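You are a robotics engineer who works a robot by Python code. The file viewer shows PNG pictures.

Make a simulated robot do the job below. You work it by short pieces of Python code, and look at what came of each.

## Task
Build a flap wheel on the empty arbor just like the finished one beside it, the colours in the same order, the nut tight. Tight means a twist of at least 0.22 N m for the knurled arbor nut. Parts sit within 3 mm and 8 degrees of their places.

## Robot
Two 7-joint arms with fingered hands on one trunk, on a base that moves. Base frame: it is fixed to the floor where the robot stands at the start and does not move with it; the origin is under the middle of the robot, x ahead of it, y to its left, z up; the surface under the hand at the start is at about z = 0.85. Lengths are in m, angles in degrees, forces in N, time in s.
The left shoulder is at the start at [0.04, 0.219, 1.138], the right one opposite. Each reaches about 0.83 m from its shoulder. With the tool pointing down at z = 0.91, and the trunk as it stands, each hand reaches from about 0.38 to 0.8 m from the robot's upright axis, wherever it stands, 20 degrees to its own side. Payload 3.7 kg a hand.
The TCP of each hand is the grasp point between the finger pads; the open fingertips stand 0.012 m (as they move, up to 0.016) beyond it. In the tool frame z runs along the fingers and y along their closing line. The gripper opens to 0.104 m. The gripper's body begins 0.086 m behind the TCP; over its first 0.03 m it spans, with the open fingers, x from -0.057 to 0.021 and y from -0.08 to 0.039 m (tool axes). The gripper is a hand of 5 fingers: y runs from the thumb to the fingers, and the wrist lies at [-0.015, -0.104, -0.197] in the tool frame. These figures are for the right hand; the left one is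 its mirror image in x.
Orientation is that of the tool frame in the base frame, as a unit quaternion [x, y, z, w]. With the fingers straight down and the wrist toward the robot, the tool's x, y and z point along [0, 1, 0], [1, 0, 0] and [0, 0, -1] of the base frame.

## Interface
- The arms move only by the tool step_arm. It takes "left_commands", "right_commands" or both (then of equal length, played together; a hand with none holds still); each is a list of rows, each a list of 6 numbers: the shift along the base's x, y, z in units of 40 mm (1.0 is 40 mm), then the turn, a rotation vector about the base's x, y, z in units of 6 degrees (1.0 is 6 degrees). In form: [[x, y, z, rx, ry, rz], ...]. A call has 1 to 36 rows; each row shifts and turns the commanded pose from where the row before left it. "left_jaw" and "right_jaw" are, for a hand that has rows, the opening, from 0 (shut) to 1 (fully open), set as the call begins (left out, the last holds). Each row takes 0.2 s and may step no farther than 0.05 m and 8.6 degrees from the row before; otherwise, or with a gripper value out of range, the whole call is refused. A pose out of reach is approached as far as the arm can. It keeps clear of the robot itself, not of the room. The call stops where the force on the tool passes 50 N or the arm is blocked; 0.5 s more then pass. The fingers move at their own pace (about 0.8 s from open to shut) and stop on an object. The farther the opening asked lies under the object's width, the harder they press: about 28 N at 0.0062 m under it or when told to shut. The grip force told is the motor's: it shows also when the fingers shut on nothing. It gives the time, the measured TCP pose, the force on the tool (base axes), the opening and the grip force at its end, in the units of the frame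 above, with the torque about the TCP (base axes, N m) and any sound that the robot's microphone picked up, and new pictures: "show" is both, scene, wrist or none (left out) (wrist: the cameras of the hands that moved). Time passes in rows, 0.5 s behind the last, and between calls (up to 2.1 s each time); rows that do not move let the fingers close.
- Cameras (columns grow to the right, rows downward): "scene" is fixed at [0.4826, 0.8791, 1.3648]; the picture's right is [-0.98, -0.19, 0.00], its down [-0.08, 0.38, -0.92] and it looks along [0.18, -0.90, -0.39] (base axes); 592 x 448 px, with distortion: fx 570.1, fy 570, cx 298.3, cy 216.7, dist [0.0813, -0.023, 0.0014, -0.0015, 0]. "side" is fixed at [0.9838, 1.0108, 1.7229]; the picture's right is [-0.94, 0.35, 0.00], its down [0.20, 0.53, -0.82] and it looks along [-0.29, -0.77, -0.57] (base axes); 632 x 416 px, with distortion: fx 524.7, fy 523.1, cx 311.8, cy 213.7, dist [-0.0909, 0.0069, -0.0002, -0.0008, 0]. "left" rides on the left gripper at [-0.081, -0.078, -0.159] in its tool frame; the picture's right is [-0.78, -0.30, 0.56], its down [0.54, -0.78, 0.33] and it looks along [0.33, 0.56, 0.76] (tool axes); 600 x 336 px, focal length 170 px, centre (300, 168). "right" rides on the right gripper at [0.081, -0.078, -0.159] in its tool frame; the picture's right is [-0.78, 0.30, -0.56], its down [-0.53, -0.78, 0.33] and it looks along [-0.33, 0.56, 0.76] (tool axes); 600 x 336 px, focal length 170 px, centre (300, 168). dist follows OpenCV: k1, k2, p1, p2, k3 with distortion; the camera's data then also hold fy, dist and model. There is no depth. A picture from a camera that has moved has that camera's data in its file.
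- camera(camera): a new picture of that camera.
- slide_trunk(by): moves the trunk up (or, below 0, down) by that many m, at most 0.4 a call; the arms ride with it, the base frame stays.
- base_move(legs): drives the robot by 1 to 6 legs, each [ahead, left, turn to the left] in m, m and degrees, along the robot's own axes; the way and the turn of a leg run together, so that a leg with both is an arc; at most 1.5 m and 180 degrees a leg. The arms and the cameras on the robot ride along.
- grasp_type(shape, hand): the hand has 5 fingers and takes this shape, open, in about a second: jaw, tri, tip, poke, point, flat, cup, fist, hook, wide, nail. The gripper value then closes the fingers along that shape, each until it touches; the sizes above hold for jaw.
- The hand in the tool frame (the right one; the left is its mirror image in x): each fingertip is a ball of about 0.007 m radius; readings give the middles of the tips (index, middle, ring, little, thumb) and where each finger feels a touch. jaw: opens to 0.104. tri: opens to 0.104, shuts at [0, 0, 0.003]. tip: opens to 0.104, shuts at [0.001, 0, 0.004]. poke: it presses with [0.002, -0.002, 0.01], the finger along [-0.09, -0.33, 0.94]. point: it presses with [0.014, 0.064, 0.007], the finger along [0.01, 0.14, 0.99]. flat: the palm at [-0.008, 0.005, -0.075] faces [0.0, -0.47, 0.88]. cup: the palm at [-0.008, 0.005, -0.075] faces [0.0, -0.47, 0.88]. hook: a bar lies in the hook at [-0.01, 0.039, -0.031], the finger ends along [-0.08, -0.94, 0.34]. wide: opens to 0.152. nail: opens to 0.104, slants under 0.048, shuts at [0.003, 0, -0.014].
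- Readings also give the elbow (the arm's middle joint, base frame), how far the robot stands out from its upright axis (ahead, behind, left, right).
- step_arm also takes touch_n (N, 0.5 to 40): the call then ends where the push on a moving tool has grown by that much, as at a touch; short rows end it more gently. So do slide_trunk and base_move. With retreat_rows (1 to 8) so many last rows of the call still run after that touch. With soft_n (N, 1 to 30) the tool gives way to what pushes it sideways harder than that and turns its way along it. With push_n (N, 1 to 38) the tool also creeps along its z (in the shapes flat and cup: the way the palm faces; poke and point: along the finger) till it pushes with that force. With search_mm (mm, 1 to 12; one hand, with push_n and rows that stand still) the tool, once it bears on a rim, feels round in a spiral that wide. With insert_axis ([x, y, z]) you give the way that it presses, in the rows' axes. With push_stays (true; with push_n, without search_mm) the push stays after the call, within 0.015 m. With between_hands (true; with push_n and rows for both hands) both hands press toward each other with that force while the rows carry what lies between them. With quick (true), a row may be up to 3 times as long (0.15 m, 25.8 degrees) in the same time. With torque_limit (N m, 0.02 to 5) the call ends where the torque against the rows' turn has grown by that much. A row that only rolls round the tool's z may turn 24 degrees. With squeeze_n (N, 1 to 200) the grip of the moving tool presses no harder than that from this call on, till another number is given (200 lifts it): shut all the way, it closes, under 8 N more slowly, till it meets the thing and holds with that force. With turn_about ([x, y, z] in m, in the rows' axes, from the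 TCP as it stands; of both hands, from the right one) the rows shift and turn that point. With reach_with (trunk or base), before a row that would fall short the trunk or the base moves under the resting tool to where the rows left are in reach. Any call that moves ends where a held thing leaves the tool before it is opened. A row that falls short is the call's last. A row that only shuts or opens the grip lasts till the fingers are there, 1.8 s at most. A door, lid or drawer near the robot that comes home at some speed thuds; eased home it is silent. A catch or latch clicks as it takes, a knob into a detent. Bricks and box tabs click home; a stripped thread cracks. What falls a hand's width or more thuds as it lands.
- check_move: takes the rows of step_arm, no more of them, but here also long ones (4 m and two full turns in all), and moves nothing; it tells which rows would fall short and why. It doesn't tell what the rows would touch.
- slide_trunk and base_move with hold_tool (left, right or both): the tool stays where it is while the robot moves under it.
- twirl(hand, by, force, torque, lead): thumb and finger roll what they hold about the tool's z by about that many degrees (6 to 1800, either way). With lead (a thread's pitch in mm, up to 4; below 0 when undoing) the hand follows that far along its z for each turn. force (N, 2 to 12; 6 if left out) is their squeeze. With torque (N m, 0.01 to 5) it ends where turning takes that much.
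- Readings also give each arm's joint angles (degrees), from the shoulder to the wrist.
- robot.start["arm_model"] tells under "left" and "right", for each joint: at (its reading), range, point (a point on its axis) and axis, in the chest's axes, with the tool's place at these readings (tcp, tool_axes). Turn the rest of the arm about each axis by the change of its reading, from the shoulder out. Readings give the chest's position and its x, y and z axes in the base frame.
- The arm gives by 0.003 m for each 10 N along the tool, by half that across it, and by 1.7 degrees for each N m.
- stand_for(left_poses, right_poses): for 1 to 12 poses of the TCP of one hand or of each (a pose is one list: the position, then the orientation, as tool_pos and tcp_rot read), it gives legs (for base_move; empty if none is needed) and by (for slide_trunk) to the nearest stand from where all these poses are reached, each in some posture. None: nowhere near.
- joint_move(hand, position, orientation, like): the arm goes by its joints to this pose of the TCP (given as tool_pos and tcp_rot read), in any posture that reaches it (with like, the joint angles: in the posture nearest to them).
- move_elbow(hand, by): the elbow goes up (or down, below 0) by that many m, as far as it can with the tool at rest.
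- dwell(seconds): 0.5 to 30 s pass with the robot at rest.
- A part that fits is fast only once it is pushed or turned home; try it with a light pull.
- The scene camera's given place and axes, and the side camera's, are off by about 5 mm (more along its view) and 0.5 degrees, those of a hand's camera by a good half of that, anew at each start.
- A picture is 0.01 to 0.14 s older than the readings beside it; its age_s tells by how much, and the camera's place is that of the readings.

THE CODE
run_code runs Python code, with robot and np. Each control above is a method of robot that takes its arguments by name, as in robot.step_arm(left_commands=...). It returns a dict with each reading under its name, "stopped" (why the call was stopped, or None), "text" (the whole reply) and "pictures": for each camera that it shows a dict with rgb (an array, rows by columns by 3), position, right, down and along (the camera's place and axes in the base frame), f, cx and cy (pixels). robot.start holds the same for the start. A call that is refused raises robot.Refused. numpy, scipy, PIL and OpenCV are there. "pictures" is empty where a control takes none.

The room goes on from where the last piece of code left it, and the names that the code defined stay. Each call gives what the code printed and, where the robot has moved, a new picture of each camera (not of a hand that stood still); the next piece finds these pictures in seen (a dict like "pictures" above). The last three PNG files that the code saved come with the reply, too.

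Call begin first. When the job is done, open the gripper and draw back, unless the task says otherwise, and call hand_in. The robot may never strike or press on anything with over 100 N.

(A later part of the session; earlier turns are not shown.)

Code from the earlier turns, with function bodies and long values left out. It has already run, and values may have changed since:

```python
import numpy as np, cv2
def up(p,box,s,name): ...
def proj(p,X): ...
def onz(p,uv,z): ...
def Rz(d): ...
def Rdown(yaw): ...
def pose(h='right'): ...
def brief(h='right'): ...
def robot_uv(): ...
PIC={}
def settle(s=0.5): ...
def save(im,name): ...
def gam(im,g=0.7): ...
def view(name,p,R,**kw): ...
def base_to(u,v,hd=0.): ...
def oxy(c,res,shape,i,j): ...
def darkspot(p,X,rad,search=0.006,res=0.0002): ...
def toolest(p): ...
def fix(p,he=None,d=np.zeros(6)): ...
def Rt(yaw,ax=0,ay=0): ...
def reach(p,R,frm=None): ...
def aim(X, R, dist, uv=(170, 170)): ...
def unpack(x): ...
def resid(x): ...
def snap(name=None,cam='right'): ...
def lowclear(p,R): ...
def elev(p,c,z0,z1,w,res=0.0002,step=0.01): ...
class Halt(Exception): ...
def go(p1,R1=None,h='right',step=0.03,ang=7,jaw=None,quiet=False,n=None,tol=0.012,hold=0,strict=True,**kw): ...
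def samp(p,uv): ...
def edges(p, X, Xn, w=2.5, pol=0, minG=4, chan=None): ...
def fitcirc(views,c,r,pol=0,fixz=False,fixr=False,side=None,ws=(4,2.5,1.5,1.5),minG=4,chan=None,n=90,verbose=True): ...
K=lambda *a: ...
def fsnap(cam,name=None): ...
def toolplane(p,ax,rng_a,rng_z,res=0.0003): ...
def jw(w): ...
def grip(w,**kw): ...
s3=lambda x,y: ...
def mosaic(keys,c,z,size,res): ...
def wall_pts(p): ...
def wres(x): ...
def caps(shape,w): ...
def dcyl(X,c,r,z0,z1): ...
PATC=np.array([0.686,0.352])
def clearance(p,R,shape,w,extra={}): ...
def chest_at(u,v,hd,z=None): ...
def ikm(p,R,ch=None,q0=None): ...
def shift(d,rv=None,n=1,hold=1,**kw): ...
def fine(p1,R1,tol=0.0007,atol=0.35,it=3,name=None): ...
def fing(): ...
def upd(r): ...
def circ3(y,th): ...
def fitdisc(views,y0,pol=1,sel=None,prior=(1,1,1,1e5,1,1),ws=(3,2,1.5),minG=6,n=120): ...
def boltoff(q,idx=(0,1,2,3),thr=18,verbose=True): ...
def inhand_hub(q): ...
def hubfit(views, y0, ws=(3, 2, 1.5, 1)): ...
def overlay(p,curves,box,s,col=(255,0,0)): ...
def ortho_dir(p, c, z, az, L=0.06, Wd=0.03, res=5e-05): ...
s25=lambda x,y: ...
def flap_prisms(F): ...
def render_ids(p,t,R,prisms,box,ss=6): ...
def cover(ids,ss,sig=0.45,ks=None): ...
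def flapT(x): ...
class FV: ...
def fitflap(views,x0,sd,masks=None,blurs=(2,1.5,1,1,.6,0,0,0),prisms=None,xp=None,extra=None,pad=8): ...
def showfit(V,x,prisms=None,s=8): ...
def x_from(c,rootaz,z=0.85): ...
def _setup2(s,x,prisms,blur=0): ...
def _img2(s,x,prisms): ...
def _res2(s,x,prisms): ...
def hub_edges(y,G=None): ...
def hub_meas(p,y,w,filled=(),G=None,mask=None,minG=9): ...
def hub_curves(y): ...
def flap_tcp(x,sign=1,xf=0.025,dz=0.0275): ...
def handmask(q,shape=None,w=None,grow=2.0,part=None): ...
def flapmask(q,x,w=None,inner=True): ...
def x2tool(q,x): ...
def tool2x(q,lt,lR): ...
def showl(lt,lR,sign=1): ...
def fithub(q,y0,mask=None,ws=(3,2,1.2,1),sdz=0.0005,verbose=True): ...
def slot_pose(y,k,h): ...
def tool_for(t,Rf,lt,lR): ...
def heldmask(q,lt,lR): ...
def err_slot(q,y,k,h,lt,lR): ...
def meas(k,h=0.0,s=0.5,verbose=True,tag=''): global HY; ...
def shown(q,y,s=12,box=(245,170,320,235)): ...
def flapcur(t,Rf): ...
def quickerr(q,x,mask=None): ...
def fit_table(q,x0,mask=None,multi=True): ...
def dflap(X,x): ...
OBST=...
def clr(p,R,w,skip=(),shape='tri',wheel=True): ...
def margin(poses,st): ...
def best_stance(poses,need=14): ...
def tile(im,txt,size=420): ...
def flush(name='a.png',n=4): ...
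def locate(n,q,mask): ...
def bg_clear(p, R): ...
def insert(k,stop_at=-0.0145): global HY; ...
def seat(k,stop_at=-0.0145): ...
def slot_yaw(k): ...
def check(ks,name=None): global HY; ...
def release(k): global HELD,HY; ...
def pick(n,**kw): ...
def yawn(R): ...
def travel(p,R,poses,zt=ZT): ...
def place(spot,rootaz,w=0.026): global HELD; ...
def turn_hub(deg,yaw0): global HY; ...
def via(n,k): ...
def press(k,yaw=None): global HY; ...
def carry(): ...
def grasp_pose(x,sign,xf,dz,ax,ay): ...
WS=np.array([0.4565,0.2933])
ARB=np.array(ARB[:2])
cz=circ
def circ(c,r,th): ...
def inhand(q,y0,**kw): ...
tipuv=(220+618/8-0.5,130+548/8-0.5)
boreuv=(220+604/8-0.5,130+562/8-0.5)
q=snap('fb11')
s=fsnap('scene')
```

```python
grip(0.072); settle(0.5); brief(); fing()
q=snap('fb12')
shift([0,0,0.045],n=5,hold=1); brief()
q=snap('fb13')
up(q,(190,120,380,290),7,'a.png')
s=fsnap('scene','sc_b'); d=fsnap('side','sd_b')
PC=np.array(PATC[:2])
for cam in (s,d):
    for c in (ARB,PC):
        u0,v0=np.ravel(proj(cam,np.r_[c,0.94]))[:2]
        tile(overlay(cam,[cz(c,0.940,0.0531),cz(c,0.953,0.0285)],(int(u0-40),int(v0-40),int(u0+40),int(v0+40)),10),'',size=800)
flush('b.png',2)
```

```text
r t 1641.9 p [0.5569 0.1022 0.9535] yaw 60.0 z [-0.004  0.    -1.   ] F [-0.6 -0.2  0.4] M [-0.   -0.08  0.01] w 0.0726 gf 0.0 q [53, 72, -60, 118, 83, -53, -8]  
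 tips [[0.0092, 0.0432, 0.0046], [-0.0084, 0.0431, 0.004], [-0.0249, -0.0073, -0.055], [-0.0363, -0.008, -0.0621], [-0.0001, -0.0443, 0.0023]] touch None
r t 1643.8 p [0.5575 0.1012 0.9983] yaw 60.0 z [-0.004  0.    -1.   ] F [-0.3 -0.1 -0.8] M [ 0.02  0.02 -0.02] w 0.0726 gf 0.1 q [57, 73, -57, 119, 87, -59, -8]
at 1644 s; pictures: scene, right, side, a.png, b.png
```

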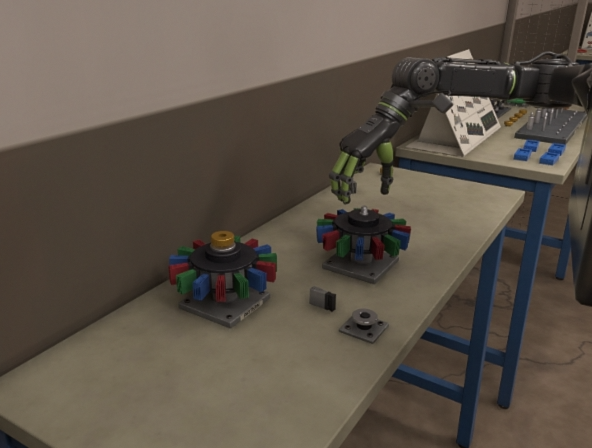

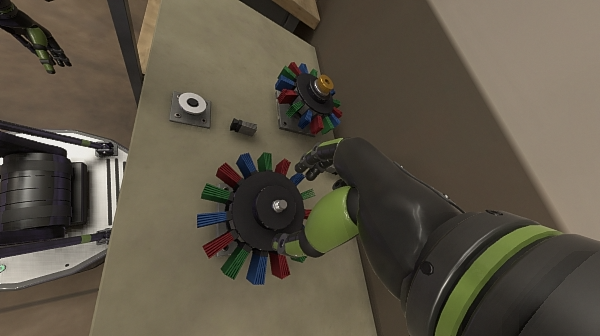

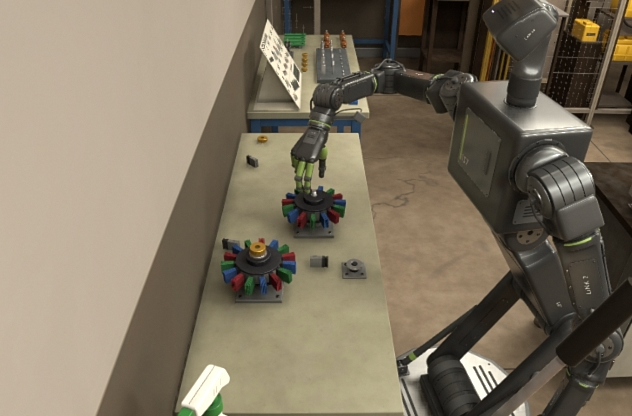

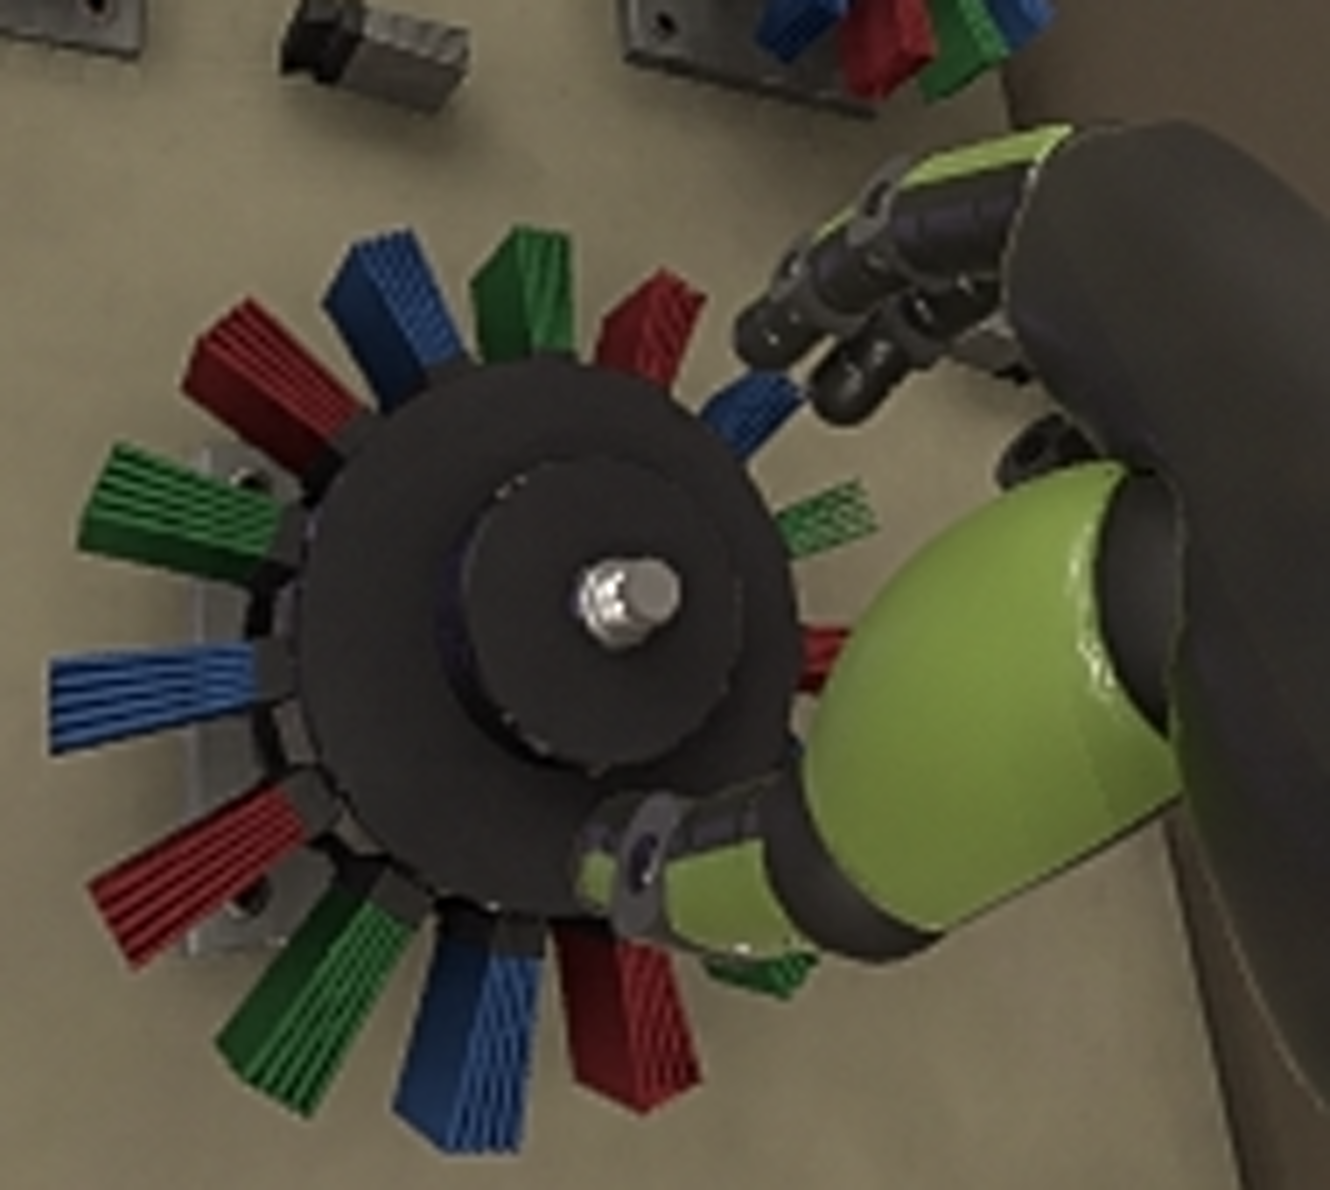

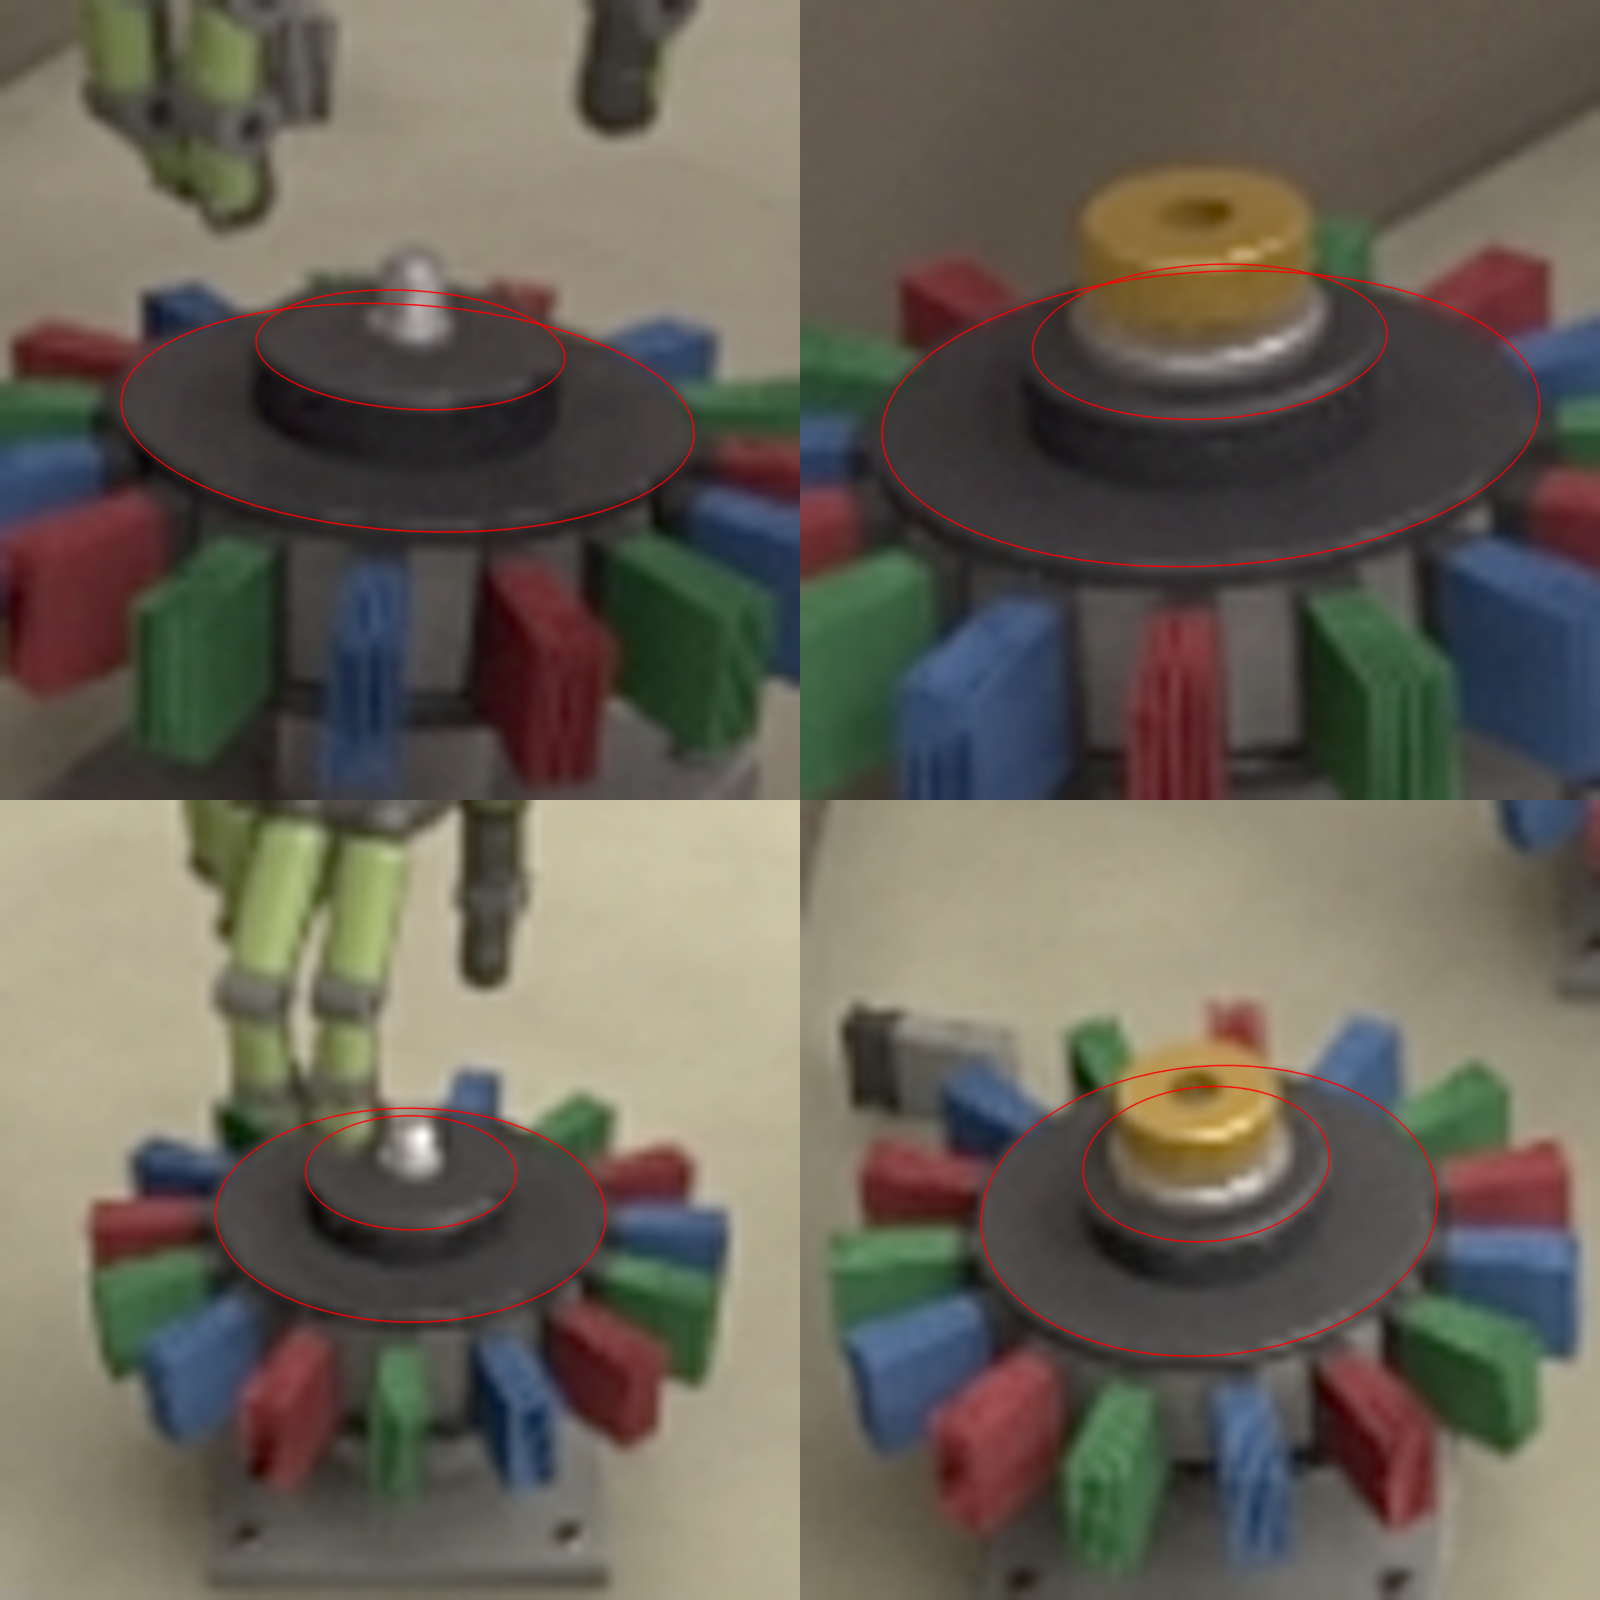

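```python
OBST.pop('flangeB',None)
grip(0.056)
for yaw in (45,60,75,90): print(yaw,margin([(np.r_[WS,0.875],Rdown(yaw)),(np.r_[WS,1.02],Rdown(yaw))],tuple(robot_uv())), clr(np.r_[WS,0.875],Rdown(yaw),0.056,skip=('washer',)))
go(np.r_[ARB,1.02],Rdown(60))
go(np.r_[WS,1.02],Rdown(60))
q1=view('ws0',np.r_[WS+np.array([0.02,0.0]),0.925],Rdown(60))
q2=view('ws1',np.r_[WS+np.array([0.0,0.02]),0.915],Rdown(100))
q3=view('ws2',np.r_[WS+np.array([0.0,0.0]),0.915],Rdown(25))
V=[q1,q2,q3]
for q in V:
    u0,v0=np.ravel(proj(q,np.r_[WS,0.87]))[:2]
    tile(overlay(q,[cz(WS,0.874,0.020),cz(WS,0.874,0.0085)],(int(u0-40),int(v0-40),int(u0+40),int(v0+40)),7),'',size=560)
flush('a.png',3)
print(fitcirc(V,np.r_[WS,0.874],0.020)); print(fitcirc(V,np.r_[WS,0.874],0.0085))
```

```text
45 7.0839293365252445 (-3.0, 'washer')
60 9.87748741156804 (-3.0, 'washer')
75 14.258048585808865 (-3.0, 'washer')
90 19.749604211787215 (-3.0, 'washer')
r t 1645.6 p [0.5557 0.1043 1.0196] yaw 60.1 z [ 0.002  0.002 -1.   ] F [ 0.4 -0.4  0. ] M [0.01 0.03 0.01] w 0.0553 gf 0.1 q [60, 72, -55, 120, 89, -62, -6]  
r t 1648.3 p [0.4591 0.2921 1.0192] yaw 60.0 z [ 0.     0.002 -1.   ] F [-0.2 -0.1 -0.3] M [0.   0.02 0.  ] w 0.0553 gf 0.1 q [67, 39, -65, 134, 60, -80, 38]  
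r t 1650.2 p [0.4726 0.2912 0.9291] yaw 59.5 z [ 0.001 -0.01  -1.   ] F [ 0.  -0.6 -0.2] M [-0.03 -0.04  0.  ] w 0.0553 gf 0.1 q [56, 40, -72, 128, 46, -70, 34]  
r t 1652.3 p [0.459  0.3164 0.9124] yaw 100.3 z [-0.002  0.008 -1.   ] F [-0.3 -0.  -0.4] M [0.02 0.03 0.02] w 0.0553 gf 0.0 q [62, 37, -78, 114, 79, -58, -19]  
r t 1655.6 p [0.4553 0.2924 0.9132] yaw 24.8 z [ 0.001 -0.003 -1.   ] F [ 0.6 -0.4 -0.4] M [ 0.02 -0.    0.02] w 0.0553 gf 0.1 q [47, 30, -74, 133, 20, -98, 69]  
circle [0.4559 0.2933 0.8732 0.02  ] n [52, 76, 80] mad 0.21
[0.4559 0.2933 0.8732 0.02  ]
circle [0.4556 0.2932 0.8736 0.0082] n [66, 72, 82] mad 0.22
[0.4556 0.2932 0.8736 0.0082]
at 1656 s; pictures: scene, right, side, a.png
```

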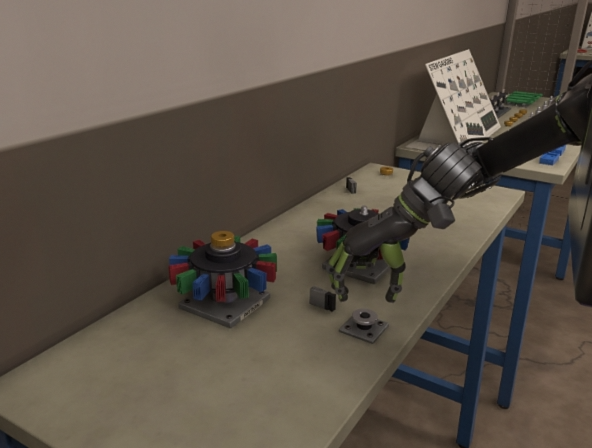

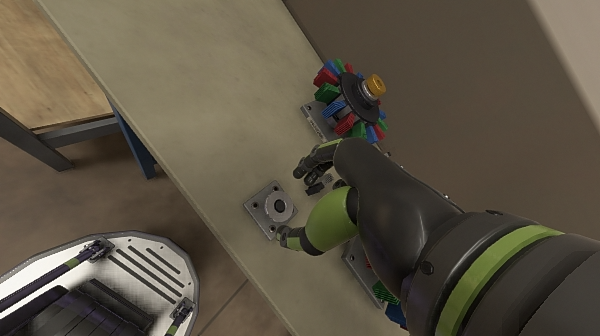

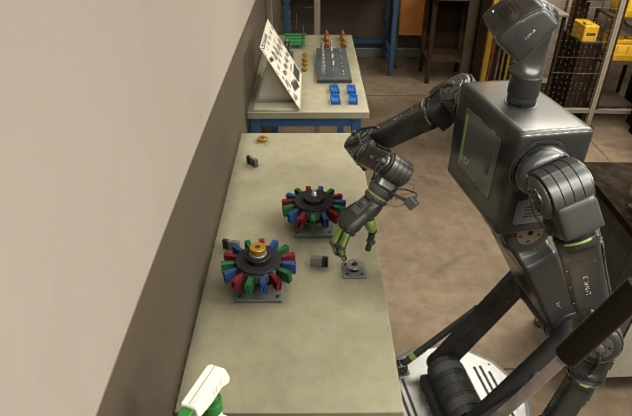

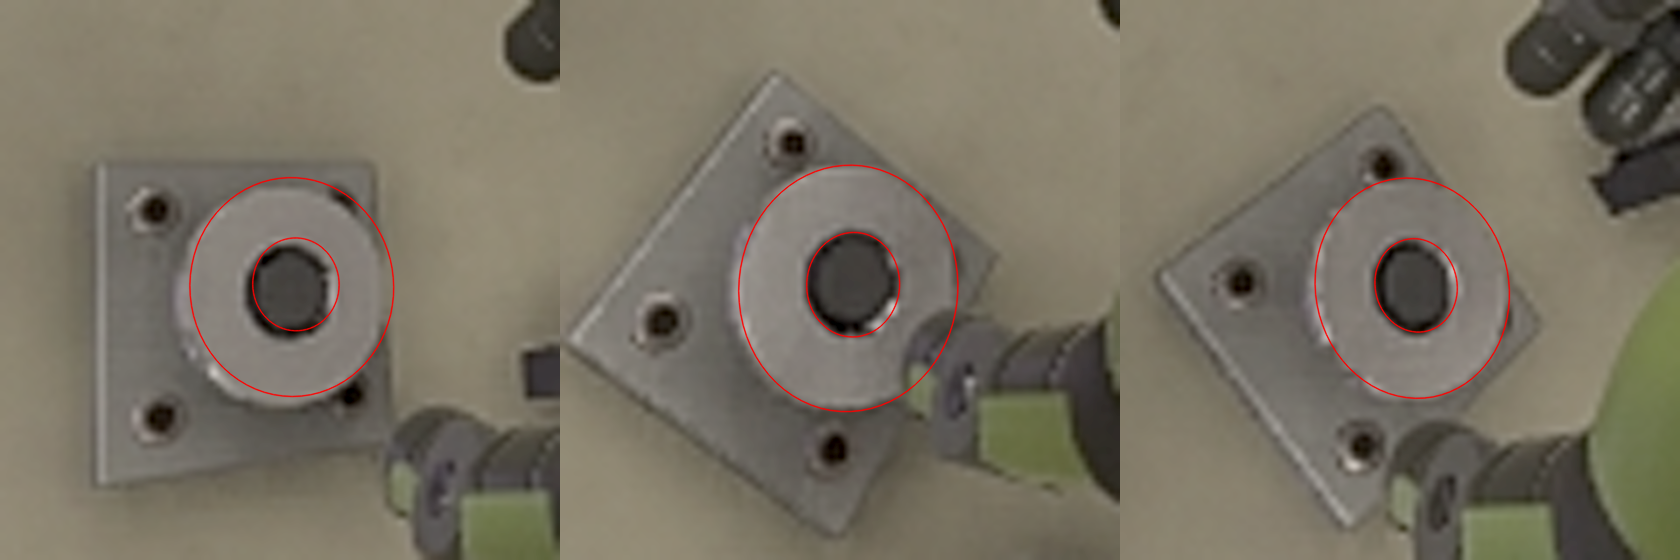

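```python
WS=np.array([0.4557,0.2932]); OBST.pop('washer',None)
for nm in ('sc_b','fb12','fb2'):
    q=PIC[nm]
    try:
        im=elev(q,WS,0.845,0.895,0.07,res=0.000125,step=0.005); tile(im,nm,size=560)
    except Exception as e: print(nm,e)
flush('a.png',3)
for st in [(0.10,0.265,10),(0.08,0.24,0),(0.06,0.24,0),(0.06,0.265,0),(0.07,0.28,0),(0.06,0.28,10)]:
    print(st,[(yaw,round(float(margin([(np.r_[WS,0.875],Rdown(yaw)),(np.r_[WS,1.0],Rdown(yaw))],st))),round(float(margin([(np.r_[ARB,0.955],Rdown(yaw)),(np.r_[ARB,1.0],Rdown(yaw))],st)))) for yaw in (45,60,75,90,105)])
for yaw in (60,75,90): print(yaw,clr(np.r_[WS,0.875],Rdown(yaw),0.056))
```

```text
(0.1, 0.265, 10) [(45, 8, 20), (60, 11, 25), (75, 15, 32), (90, 20, 38), (105, 26, 37)]
(0.08, 0.24, 0) [(45, 22, 32), (60, 25, 38), (75, 30, 45), (90, 36, 41), (105, 43, 33)]
(0.06, 0.24, 0) [(45, 26, 37), (60, 29, 43), (75, 34, 48), (90, 40, 40), (105, 43, 31)]
(0.06, 0.265, 0) [(45, 23, 37), (60, 27, 43), (75, 32, 47), (90, 38, 39), (105, 45, 30)]
(0.07, 0.28, 0) [(45, 20, 35), (60, 23, 41), (75, 28, 47), (90, 34, 39), (105, 41, 30)]
(0.06, 0.28, 10) [(45, 13, 29), (60, 17, 35), (75, 22, 42), (90, 27, 42), (105, 34, 33)]
60 (14.0, 'table')
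75 (14.0, 'table')
90 (14.0, 'table')
at 1656 s; pictures: a.png
```

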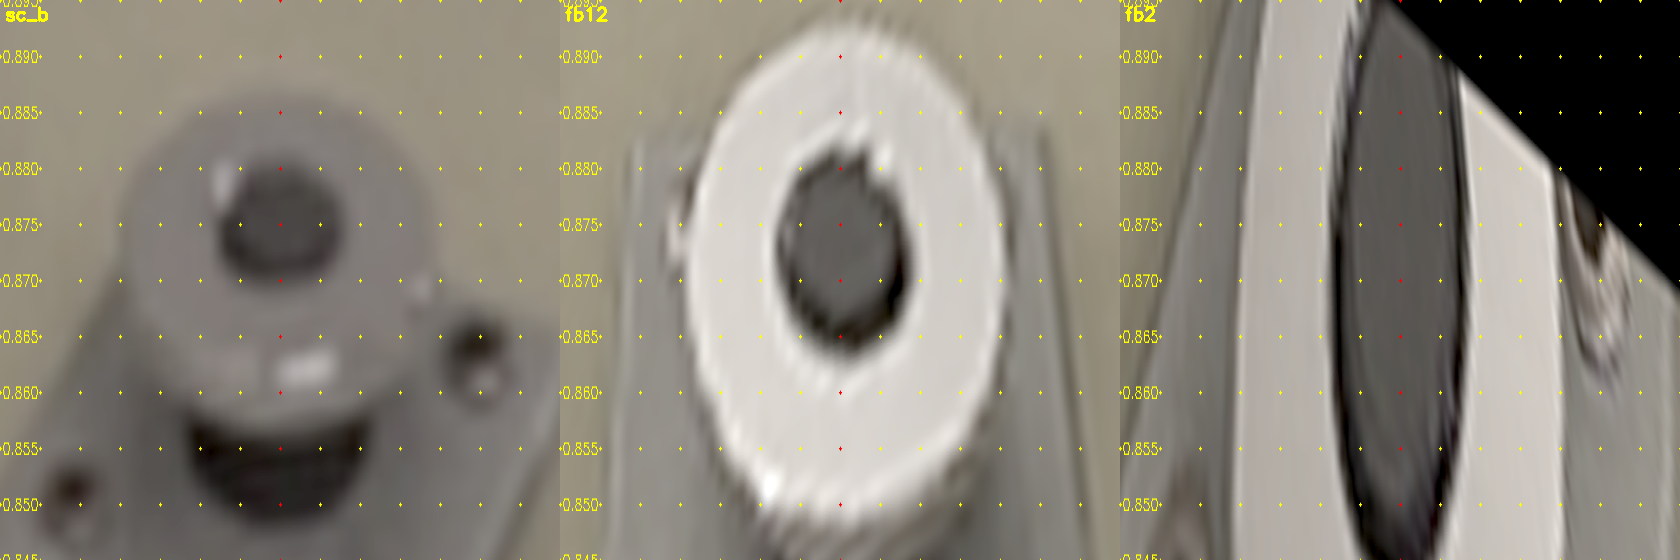

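```python
go(np.r_[WS+np.array([0.03,0]),1.02],Rdown(70))
base_to(0.08,0.24,0); print(robot_uv())
R=Rdown(75)
go(np.r_[WS,1.0],R)
go(np.r_[WS,0.90],R)
q=fine(np.r_[WS,0.897],R,name='ws3'); print(q['tp'])
print(fitcirc([q],np.r_[WS,0.8735],0.020,fixz=True,verbose=False),fitcirc([q],np.r_[WS,0.8735],0.0082,fixz=True,verbose=False))
u0,v0=np.ravel(proj(q,np.r_[WS,0.87]))[:2]
save(overlay(q,[cz(WS,0.8735,0.020),cz(WS,0.8735,0.0085)],(int(u0-70),int(v0-70),int(u0+70),int(v0+70)),8),'a.png')
```

```text
r t 1657.5 p [0.4856 0.2929 1.0203] yaw 70.5 z [-0.004  0.002 -1.   ] F [-0.2  0.  -0.3] M [-0.    0.01 -0.04] w 0.0553 gf 0.0 q [64, 39, -61, 126, 69, -76, 19]  
base [0.0814 0.238  0.2   ] None
[0.0814 0.238  0.2   ]
r t 1660.6 p [0.4536 0.2944 1.0003] yaw 75.2 z [ 0.002  0.    -1.   ] F [ 0.1  0.5 -0.5] M [0.01 0.   0.02] w 0.0553 gf 0.1 q [66, 22, -67, 115, 67, -74, 10]  
r t 1662.0 p [0.4559 0.2908 0.8998] yaw 75.2 z [ 0.002  0.    -1.   ] F [-0.2  0.3  0.2] M [ 0.01  0.01 -0.01] w 0.0553 gf 0.2 q [55, 24, -74, 110, 58, -64, 4]  
[0.4559 0.2935 0.8964]
[0.4557 0.2928 0.8735 0.02  ] [0.4559 0.2932 0.8735 0.0083]
at 1663 s; pictures: scene, right, left, side, a.png
```

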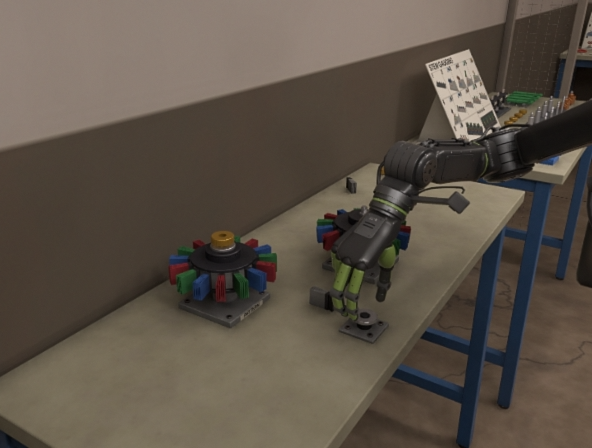

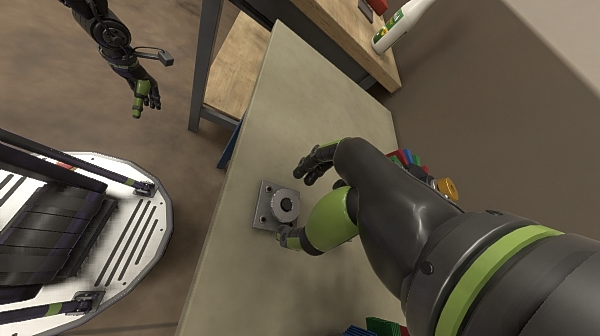

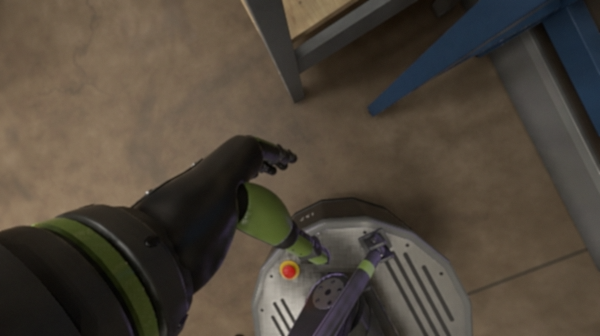

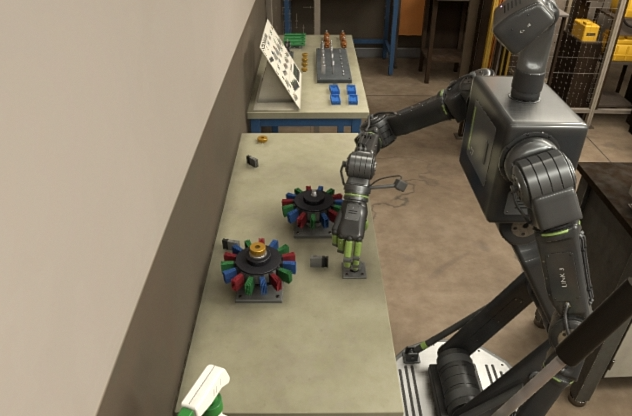

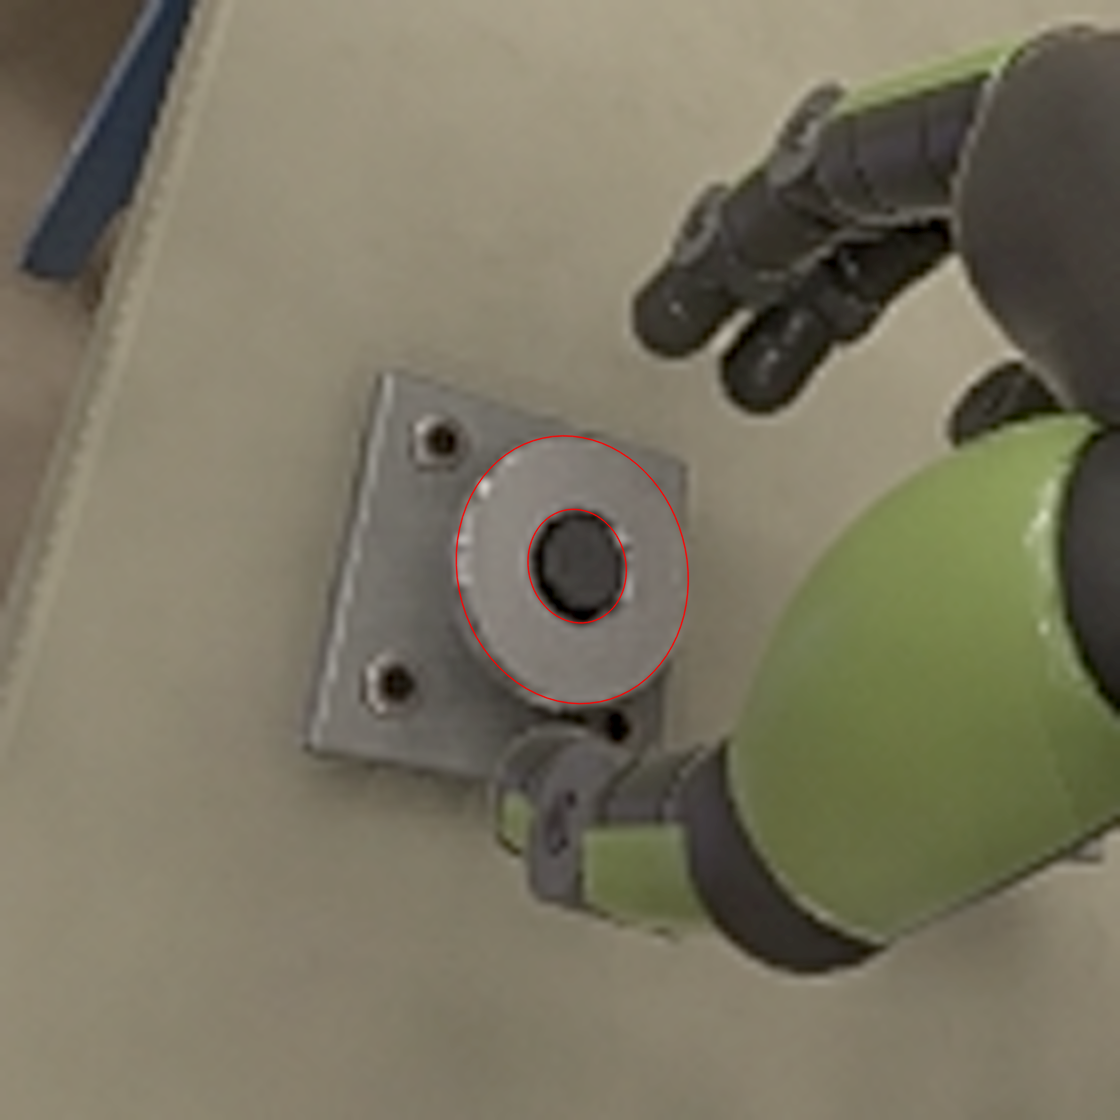

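```python
R=Rdown(75); ydir=np.array([np.cos(np.radians(75)),np.sin(np.radians(75))])
TGW=np.array([0.4557,0.2930])-0.0006*ydir
grip(0.052,squeeze_n=8)
p,_=pose(); shift(np.r_[TGW-p[:2],0.8785-p[2]],n=8,hold=1,touch_n=3); brief()
q=fine(np.r_[TGW,0.8762],R,tol=0.0006,name='ws4'); print(q['tp'])
print(fitcirc([q],np.r_[WS,0.8735],0.0082,fixz=True,verbose=False))
grip(0.0,squeeze_n=8); settle(0.6); brief(); fing()
q=snap('ws5'); print(q['tp'],fitcirc([q],np.r_[WS,0.8735],0.0082,fixz=True,verbose=False))
up(q,(240,140,360,260),9,'a.png')
s=fsnap('scene'); up(s,(320,270,410,350),12,'b.png')
```

```text
r t 1666.4 p [0.4556 0.2923 0.8774] yaw 75.1 z [-0.004  0.006 -1.   ] F [-0.3 -0.4 -0.2] M [-0.    0.03  0.01] w 0.0521 gf 0.0 q [53, 24, -75, 108, 56, -61, 2]  
[0.4547 0.2916 0.8749]
[0.4558 0.2928 0.8735 0.0085]
r t 1672.3 p [0.455  0.2918 0.875 ] yaw 74.7 z [-0.002 -0.002 -1.   ] F [-1.   0.5 -0.2] M [-0.02  0.   -0.02] w 0.0325 gf 6.0 q [52, 24, -75, 108, 56, -61, 2]  
 tips [[0.0095, 0.022, 0.0036], [-0.0083, 0.0231, 0.0041], [-0.0246, -0.0061, -0.0649], [-0.0359, -0.0076, -0.0691], [0.0001, -0.0257, 0.0024]] touch [[0.0061, 0.018, 0.0036], [-0.0065, 0.0196, 0.0037], None, None, [-0.0003, -0.0198, 0.0022]]
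[0.4547 0.2916 0.8749] [0.4556 0.2917 0.8735 0.0085]
at 1672 s; pictures: scene, right, side, a.png, b.png
```

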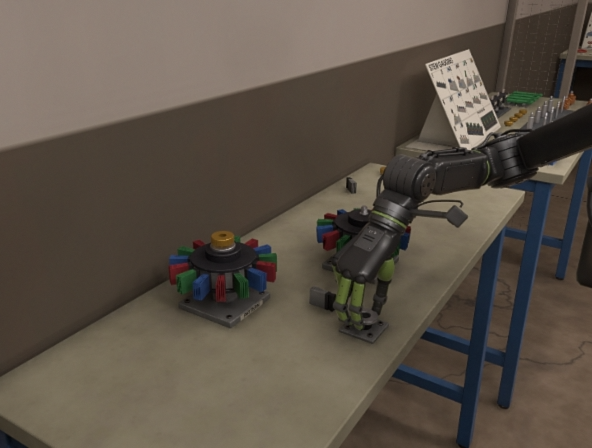

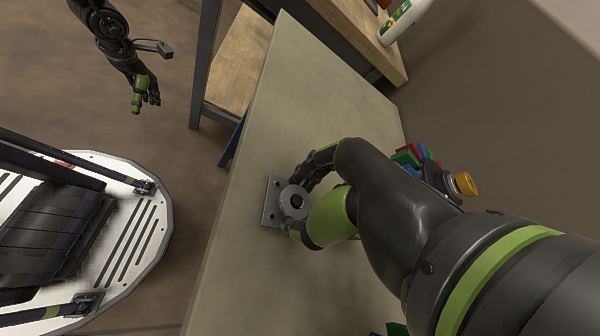

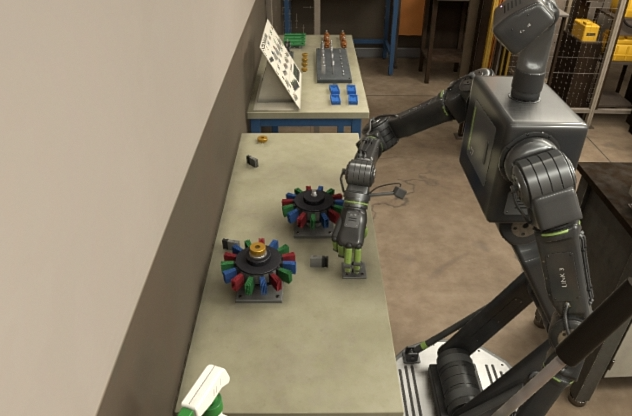

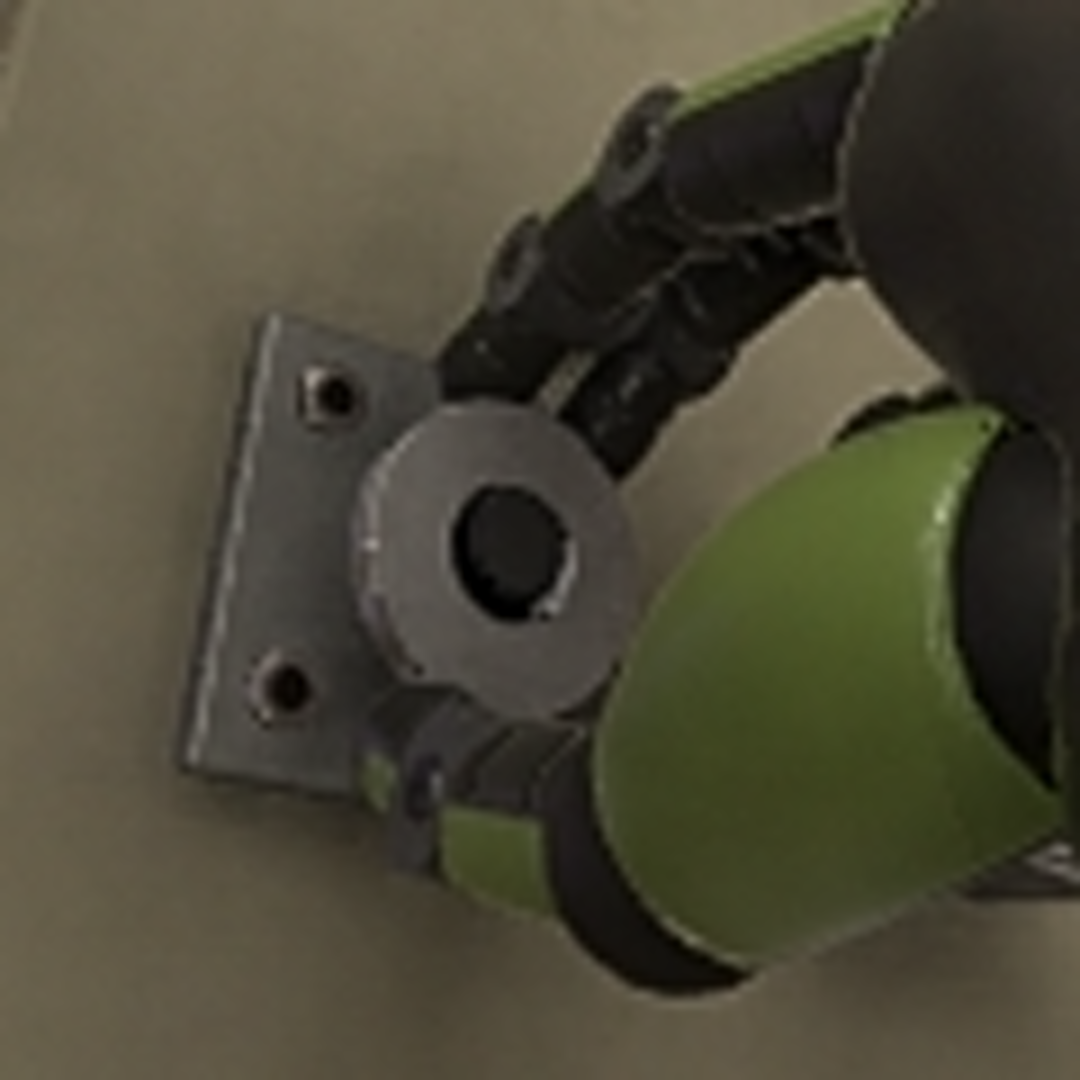

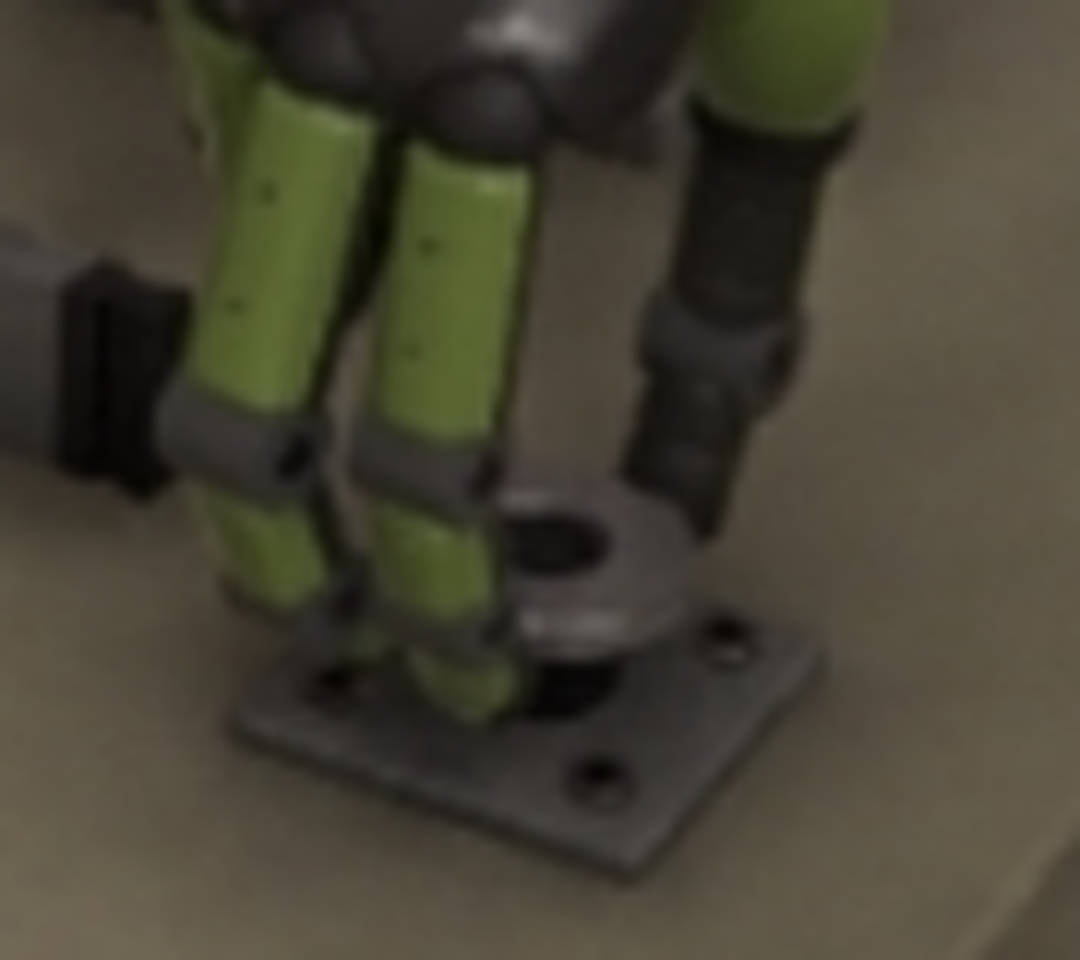

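```python
shift([0,0,0.012],n=10,hold=2); brief(); fing()
q=snap('ws6'); tp=q['tp']; print(tp)
print(fitcirc([q],np.r_[tp[:2]+[0.0008,0],tp[2]-0.0014],0.0085,fixz=True,verbose=False))
up(q,(240,140,360,260),9,'a.png')
s=fsnap('scene'); up(s,(320,265,410,345),12,'b.png')
```

```text
r t 1675.2 p [0.4547 0.2911 0.8877] yaw 74.7 z [-0.002 -0.002 -1.   ] F [-0.7  0.2 -0.8] M [0.01 0.   0.  ] w 0.0316 gf 8.3 q [54, 24, -74, 109, 57, -63, 3]  
 tips [[0.0095, 0.022, 0.0036], [-0.0087, 0.0226, 0.0031], [-0.0254, -0.0038, -0.0653], [-0.0371, -0.0045, -0.0703], [0.0013, -0.0251, 0.0023]] touch [[0.0067, 0.0178, 0.0038], [-0.0068, 0.018, 0.0037], None, None, [0.0004, -0.0199, 0.004]]
[0.4546 0.2907 0.8878]
[0.4549 0.2904 0.8864 0.0083]
at 1675 s; pictures: scene, right, side, a.png, b.png
```

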